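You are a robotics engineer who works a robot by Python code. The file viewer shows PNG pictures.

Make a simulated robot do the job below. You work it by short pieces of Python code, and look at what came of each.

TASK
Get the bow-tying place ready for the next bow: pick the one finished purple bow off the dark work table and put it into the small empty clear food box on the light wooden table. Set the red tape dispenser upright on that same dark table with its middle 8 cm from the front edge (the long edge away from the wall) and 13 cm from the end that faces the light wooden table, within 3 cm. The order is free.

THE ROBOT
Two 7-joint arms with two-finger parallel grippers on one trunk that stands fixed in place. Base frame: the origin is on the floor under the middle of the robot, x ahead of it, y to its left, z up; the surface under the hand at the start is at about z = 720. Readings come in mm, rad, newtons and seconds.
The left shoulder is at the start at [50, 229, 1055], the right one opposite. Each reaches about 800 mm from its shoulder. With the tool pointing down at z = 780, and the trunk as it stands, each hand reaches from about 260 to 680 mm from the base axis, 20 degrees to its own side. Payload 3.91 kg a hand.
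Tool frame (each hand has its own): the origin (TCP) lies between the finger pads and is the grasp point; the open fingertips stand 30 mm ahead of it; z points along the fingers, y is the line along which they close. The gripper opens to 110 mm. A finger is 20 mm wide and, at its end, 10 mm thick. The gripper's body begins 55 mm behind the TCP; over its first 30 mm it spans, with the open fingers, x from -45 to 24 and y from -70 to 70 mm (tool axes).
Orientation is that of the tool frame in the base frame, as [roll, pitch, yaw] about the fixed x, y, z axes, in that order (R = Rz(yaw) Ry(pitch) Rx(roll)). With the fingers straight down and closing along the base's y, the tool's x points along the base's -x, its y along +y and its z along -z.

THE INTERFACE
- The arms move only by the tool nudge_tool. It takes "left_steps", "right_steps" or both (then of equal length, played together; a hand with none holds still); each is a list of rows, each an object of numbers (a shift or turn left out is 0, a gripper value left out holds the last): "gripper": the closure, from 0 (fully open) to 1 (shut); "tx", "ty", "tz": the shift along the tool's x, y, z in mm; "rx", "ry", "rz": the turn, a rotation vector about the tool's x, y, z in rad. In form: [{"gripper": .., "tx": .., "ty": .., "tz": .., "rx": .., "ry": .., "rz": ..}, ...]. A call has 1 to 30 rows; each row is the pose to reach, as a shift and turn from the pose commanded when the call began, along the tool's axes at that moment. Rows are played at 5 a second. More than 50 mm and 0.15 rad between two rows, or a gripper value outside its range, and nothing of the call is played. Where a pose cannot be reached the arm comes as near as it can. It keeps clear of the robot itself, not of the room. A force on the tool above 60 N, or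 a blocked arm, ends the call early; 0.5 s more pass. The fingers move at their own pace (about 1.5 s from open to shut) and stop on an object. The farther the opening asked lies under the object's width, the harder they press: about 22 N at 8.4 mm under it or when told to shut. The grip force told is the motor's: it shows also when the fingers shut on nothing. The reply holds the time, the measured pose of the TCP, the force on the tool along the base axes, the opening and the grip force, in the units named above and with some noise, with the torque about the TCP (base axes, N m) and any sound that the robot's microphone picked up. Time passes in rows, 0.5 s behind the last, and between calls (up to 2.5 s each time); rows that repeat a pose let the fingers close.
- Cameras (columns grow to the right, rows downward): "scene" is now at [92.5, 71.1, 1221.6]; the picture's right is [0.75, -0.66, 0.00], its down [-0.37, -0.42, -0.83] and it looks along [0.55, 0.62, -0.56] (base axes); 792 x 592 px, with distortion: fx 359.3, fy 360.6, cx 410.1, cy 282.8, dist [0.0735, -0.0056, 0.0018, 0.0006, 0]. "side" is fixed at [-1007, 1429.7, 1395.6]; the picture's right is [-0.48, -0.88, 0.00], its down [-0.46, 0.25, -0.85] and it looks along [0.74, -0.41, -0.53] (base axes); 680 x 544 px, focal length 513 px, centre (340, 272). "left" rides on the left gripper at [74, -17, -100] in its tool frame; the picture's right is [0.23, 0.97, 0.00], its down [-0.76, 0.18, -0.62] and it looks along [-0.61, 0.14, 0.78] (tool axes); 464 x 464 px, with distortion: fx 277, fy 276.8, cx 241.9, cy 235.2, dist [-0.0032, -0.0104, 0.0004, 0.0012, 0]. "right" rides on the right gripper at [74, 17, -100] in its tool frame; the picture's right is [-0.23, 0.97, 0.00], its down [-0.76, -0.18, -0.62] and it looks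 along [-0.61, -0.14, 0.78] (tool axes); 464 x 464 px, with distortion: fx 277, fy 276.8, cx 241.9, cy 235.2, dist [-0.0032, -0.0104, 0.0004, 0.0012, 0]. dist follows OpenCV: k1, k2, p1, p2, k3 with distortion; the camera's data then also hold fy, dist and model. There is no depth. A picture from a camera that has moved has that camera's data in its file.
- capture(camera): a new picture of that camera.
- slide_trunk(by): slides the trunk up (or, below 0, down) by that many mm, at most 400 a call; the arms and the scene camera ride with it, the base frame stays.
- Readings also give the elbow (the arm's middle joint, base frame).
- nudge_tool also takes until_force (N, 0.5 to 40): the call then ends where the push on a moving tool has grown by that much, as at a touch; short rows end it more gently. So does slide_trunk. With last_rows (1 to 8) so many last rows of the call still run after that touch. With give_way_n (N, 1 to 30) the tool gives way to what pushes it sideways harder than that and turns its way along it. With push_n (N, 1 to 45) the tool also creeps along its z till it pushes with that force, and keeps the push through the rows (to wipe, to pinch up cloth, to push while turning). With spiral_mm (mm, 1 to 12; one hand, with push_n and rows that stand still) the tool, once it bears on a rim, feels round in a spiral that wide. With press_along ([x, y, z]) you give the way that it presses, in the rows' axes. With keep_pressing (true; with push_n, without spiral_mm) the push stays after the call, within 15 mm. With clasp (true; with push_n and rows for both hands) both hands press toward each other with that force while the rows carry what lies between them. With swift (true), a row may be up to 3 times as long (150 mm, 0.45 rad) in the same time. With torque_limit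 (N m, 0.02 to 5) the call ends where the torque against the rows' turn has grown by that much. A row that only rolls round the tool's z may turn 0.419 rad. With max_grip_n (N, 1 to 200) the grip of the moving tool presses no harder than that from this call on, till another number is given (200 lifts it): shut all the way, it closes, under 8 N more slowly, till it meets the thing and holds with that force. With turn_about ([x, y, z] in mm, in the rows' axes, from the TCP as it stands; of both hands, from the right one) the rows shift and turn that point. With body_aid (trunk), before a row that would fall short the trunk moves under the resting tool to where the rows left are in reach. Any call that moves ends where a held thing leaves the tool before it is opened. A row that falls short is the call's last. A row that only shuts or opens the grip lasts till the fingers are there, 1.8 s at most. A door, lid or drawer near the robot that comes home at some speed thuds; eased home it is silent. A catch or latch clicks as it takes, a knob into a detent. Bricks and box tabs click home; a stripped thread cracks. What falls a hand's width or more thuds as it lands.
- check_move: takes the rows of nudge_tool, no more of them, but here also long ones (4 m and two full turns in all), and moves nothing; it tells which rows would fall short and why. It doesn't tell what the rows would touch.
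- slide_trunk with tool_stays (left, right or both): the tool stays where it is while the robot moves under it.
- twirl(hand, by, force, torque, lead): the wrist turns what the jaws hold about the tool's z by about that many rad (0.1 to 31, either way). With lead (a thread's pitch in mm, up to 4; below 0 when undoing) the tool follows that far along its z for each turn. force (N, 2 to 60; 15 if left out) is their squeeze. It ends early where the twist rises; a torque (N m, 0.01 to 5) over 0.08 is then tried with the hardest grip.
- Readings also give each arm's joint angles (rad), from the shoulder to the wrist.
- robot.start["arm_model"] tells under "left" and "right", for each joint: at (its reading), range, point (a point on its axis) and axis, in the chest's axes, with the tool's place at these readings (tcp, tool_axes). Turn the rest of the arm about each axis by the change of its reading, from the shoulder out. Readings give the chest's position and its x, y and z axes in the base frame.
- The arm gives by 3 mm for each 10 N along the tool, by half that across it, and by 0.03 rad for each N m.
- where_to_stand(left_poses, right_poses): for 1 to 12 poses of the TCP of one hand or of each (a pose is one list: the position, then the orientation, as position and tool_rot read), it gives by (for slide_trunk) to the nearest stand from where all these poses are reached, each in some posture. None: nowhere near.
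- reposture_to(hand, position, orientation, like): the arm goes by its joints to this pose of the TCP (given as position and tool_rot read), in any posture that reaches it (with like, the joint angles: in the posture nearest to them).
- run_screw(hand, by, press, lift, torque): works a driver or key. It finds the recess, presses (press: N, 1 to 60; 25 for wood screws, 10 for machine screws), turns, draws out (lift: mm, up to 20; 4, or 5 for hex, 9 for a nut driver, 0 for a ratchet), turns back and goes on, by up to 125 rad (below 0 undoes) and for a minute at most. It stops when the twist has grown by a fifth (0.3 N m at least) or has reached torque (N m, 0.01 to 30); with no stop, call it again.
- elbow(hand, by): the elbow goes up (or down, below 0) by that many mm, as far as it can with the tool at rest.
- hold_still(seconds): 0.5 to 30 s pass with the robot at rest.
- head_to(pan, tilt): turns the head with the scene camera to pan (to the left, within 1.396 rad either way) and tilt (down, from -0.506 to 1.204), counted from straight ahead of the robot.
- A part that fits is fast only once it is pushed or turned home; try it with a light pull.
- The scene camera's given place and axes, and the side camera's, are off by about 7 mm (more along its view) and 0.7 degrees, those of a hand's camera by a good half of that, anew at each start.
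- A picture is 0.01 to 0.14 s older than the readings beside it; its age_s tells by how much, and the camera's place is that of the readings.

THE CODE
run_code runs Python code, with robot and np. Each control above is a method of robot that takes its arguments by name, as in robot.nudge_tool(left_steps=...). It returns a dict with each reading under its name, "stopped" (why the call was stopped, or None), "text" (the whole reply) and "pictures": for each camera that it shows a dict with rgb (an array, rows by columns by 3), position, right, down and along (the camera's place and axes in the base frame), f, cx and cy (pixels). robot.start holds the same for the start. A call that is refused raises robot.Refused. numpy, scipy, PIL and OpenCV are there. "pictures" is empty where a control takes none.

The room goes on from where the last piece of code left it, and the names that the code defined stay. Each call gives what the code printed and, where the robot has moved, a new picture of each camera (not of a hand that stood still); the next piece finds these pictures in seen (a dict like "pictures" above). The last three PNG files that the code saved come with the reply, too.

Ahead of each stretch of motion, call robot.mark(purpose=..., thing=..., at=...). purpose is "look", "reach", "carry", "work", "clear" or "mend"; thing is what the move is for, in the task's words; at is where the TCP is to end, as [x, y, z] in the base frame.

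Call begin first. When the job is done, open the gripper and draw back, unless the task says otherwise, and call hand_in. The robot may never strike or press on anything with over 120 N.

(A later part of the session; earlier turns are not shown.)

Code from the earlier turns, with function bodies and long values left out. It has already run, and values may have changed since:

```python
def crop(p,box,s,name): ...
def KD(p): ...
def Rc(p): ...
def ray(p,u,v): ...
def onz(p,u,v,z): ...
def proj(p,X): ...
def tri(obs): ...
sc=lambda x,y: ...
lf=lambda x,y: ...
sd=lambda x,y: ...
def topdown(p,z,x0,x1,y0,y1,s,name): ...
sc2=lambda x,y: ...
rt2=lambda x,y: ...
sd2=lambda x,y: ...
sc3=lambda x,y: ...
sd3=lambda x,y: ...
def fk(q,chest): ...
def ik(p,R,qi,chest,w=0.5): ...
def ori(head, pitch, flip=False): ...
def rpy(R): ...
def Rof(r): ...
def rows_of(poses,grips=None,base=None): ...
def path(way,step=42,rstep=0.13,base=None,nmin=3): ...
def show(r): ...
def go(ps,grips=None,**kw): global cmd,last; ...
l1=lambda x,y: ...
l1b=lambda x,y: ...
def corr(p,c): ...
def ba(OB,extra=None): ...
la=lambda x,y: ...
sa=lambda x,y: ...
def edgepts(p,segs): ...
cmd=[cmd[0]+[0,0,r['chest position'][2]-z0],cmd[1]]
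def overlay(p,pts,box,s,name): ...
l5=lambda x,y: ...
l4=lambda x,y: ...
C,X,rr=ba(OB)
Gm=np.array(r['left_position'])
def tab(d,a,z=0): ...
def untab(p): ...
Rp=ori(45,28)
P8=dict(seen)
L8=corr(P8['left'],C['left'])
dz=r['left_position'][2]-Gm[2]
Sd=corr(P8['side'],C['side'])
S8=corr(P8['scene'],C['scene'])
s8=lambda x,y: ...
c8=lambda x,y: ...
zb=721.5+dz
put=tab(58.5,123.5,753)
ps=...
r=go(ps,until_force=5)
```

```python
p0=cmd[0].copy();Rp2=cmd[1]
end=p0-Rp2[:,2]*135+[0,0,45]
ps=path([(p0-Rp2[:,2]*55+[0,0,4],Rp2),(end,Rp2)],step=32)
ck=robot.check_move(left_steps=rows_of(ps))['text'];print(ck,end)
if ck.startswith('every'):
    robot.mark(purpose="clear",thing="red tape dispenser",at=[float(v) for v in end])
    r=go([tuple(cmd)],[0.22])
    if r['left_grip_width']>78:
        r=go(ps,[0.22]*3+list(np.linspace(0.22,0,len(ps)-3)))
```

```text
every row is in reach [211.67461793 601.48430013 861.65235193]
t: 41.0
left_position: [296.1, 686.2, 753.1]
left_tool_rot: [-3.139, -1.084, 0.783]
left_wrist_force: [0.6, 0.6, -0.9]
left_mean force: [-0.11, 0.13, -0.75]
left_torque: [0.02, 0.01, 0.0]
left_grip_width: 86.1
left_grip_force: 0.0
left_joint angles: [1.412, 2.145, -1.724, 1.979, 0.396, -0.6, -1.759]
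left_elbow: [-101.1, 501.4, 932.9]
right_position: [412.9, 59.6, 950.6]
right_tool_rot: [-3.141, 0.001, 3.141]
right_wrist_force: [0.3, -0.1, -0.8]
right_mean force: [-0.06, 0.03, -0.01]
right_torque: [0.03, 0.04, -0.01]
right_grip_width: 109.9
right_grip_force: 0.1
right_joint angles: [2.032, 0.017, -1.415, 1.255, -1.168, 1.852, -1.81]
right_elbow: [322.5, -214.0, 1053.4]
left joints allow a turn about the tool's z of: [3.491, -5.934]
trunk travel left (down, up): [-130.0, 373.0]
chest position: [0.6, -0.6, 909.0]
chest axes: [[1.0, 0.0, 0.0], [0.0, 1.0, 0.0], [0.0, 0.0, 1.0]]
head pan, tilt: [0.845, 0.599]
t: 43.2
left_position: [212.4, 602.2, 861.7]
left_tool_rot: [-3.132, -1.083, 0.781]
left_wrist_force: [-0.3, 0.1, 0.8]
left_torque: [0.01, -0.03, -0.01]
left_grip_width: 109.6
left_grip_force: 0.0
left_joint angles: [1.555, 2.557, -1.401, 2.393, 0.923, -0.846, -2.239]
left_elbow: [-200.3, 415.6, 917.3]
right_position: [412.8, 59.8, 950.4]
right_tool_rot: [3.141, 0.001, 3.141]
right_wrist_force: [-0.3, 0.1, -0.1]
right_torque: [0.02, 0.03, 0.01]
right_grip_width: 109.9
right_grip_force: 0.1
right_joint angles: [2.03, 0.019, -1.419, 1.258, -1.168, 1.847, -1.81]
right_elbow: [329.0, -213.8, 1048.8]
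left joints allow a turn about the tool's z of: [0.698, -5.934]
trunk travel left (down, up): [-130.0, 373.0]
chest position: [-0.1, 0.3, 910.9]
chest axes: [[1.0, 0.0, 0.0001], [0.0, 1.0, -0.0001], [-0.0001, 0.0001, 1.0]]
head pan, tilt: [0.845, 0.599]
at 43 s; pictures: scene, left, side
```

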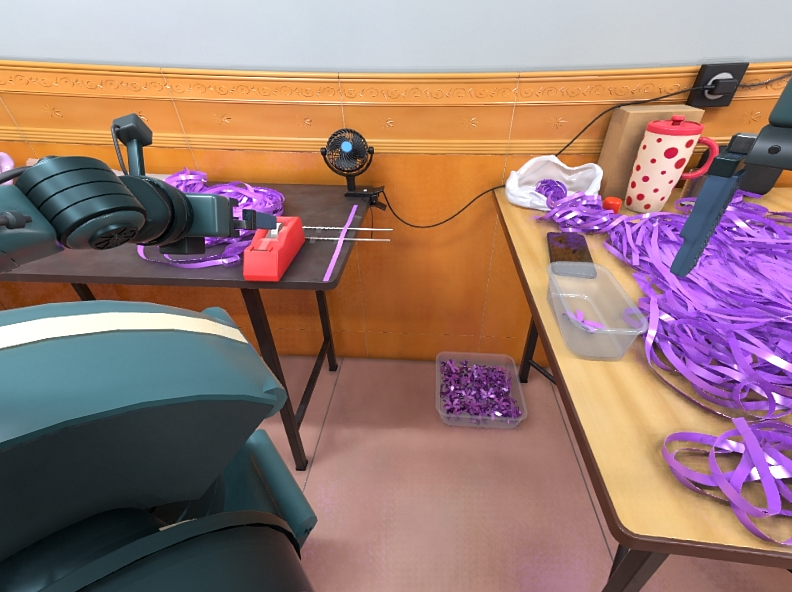

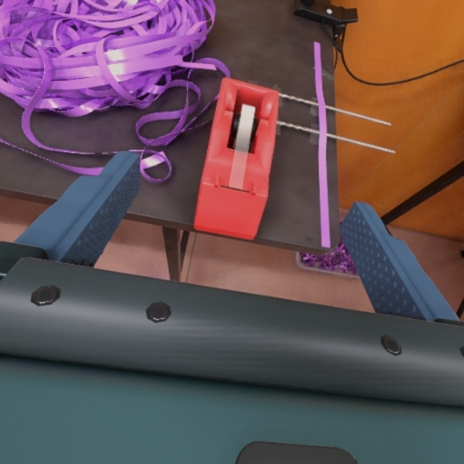

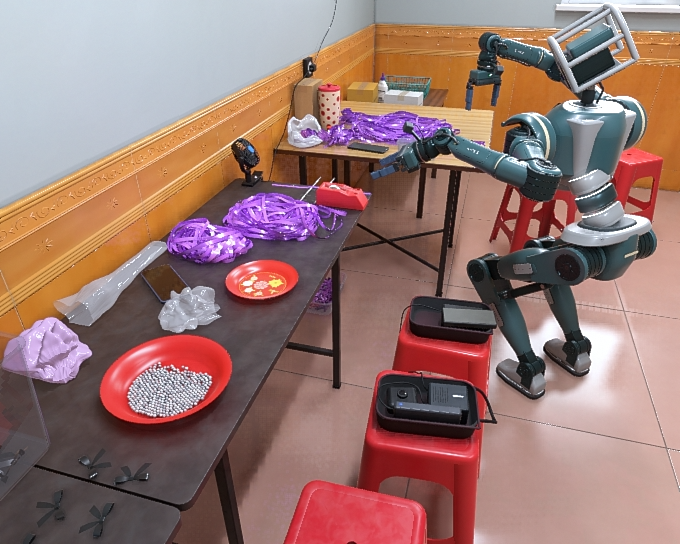

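```python
P9=dict(seen);L9=corr(P9['left'],C['left'])
n=[untab(onz(L9,u,v,728)) for u,v in ((194,229),(254,239))];rt=[untab(onz(L9,u,v,779)) for u,v in ((222,78),(279,92))]
print('nose',n,'rear',rt,'mid',(np.mean(n,0)+np.mean(rt,0))/2)
print('front edge',untab(onz(L9,170,221,721.5)),untab(onz(L9,290,243,721.5)),'end edge',untab(onz(L9,339,200,721.5)),untab(onz(L9,335,110,721.5)))
crop(P9['left'],(150,50,400,280),4,'a.png')
crop(P9['scene'],(520,230,680,380),5,'b.png')
crop(P9['side'],(290,160,390,230),9,'c.png')
```

```text
nose [array([ -8.95795568, 155.70802631]), array([-7.15132223, 96.48492967])] rear [array([138.2992688 , 158.14645856]), array([140.41472042,  97.92657427])] mid [ 65.65117783 127.0664972 ]
front edge [ -2.59995745 180.18494755] [-0.81218938 56.88789466] end edge [65.55738503  0.19544744] [211.43483      2.25090821]
at 43 s; pictures: a.png, b.png, c.png
```

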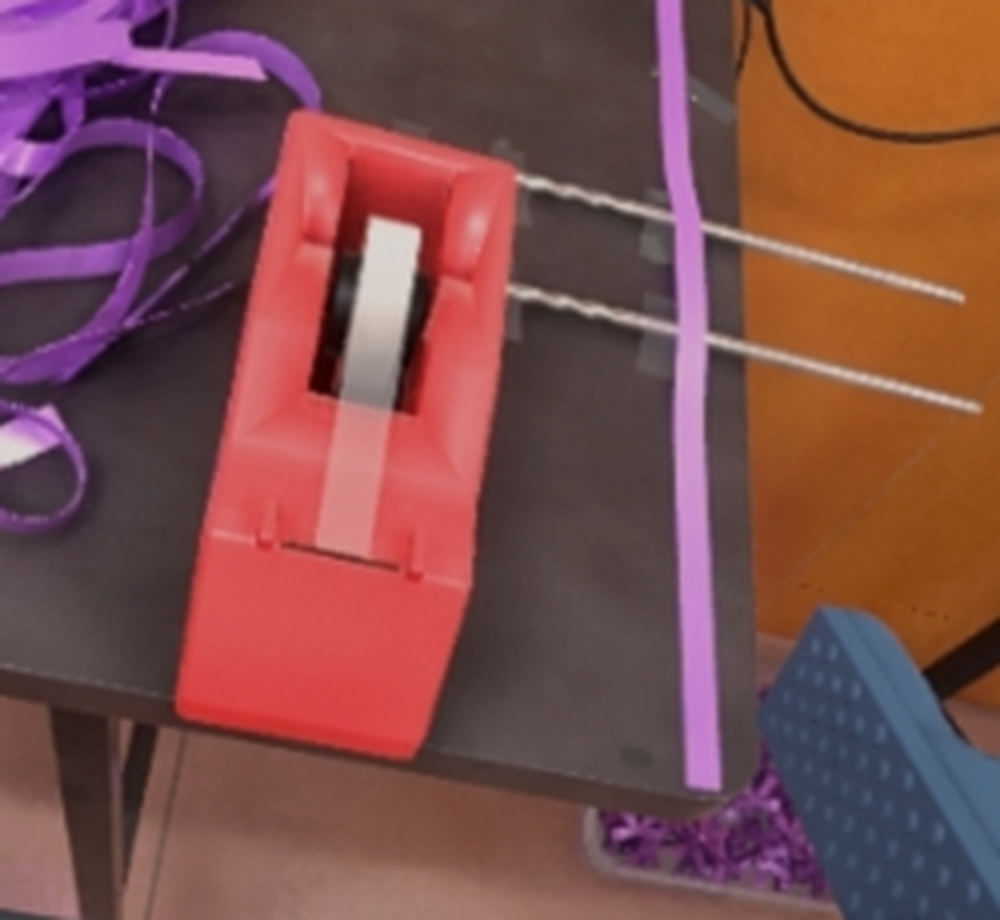

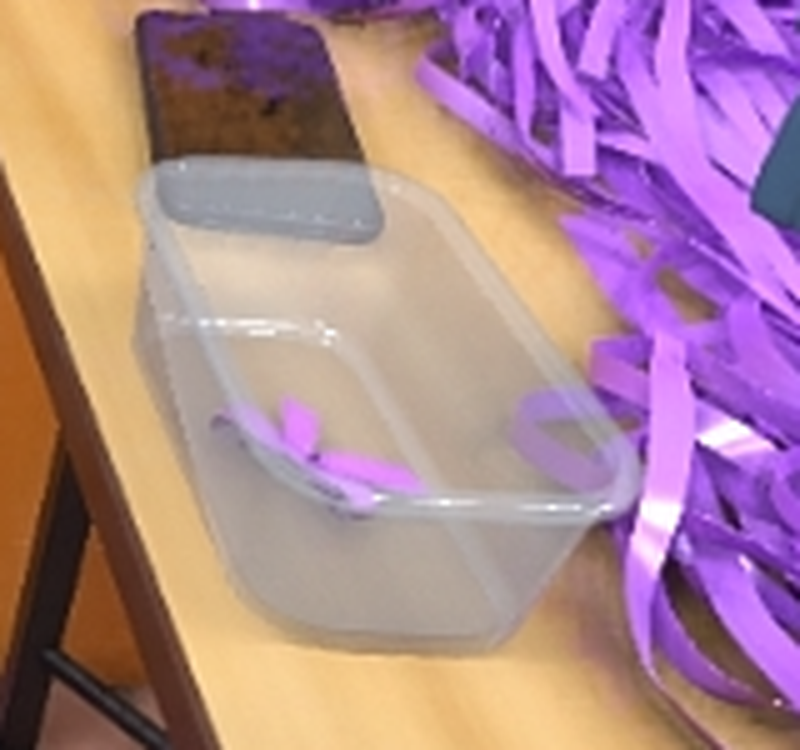

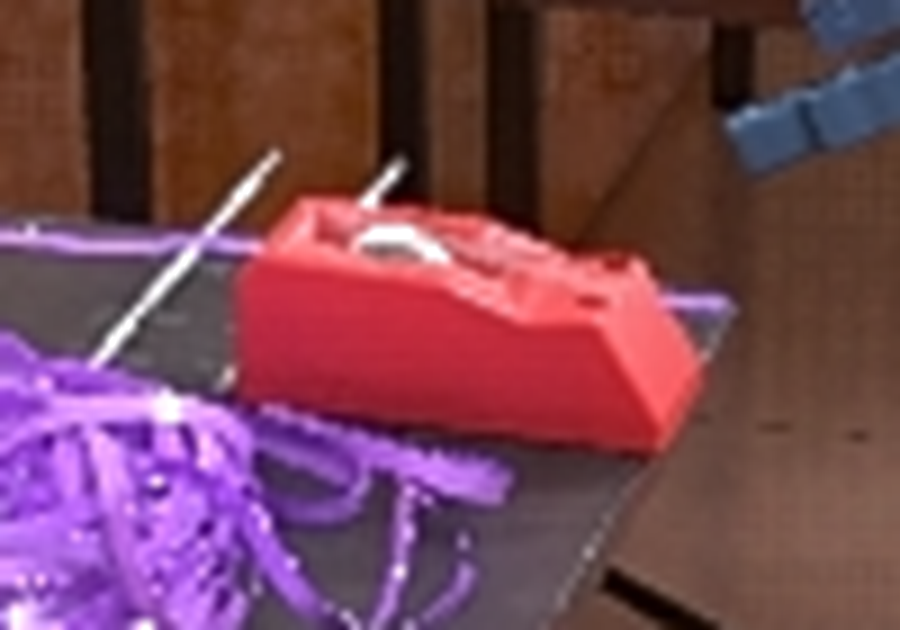

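Request:
hand_in()

```text
Handed in.
```

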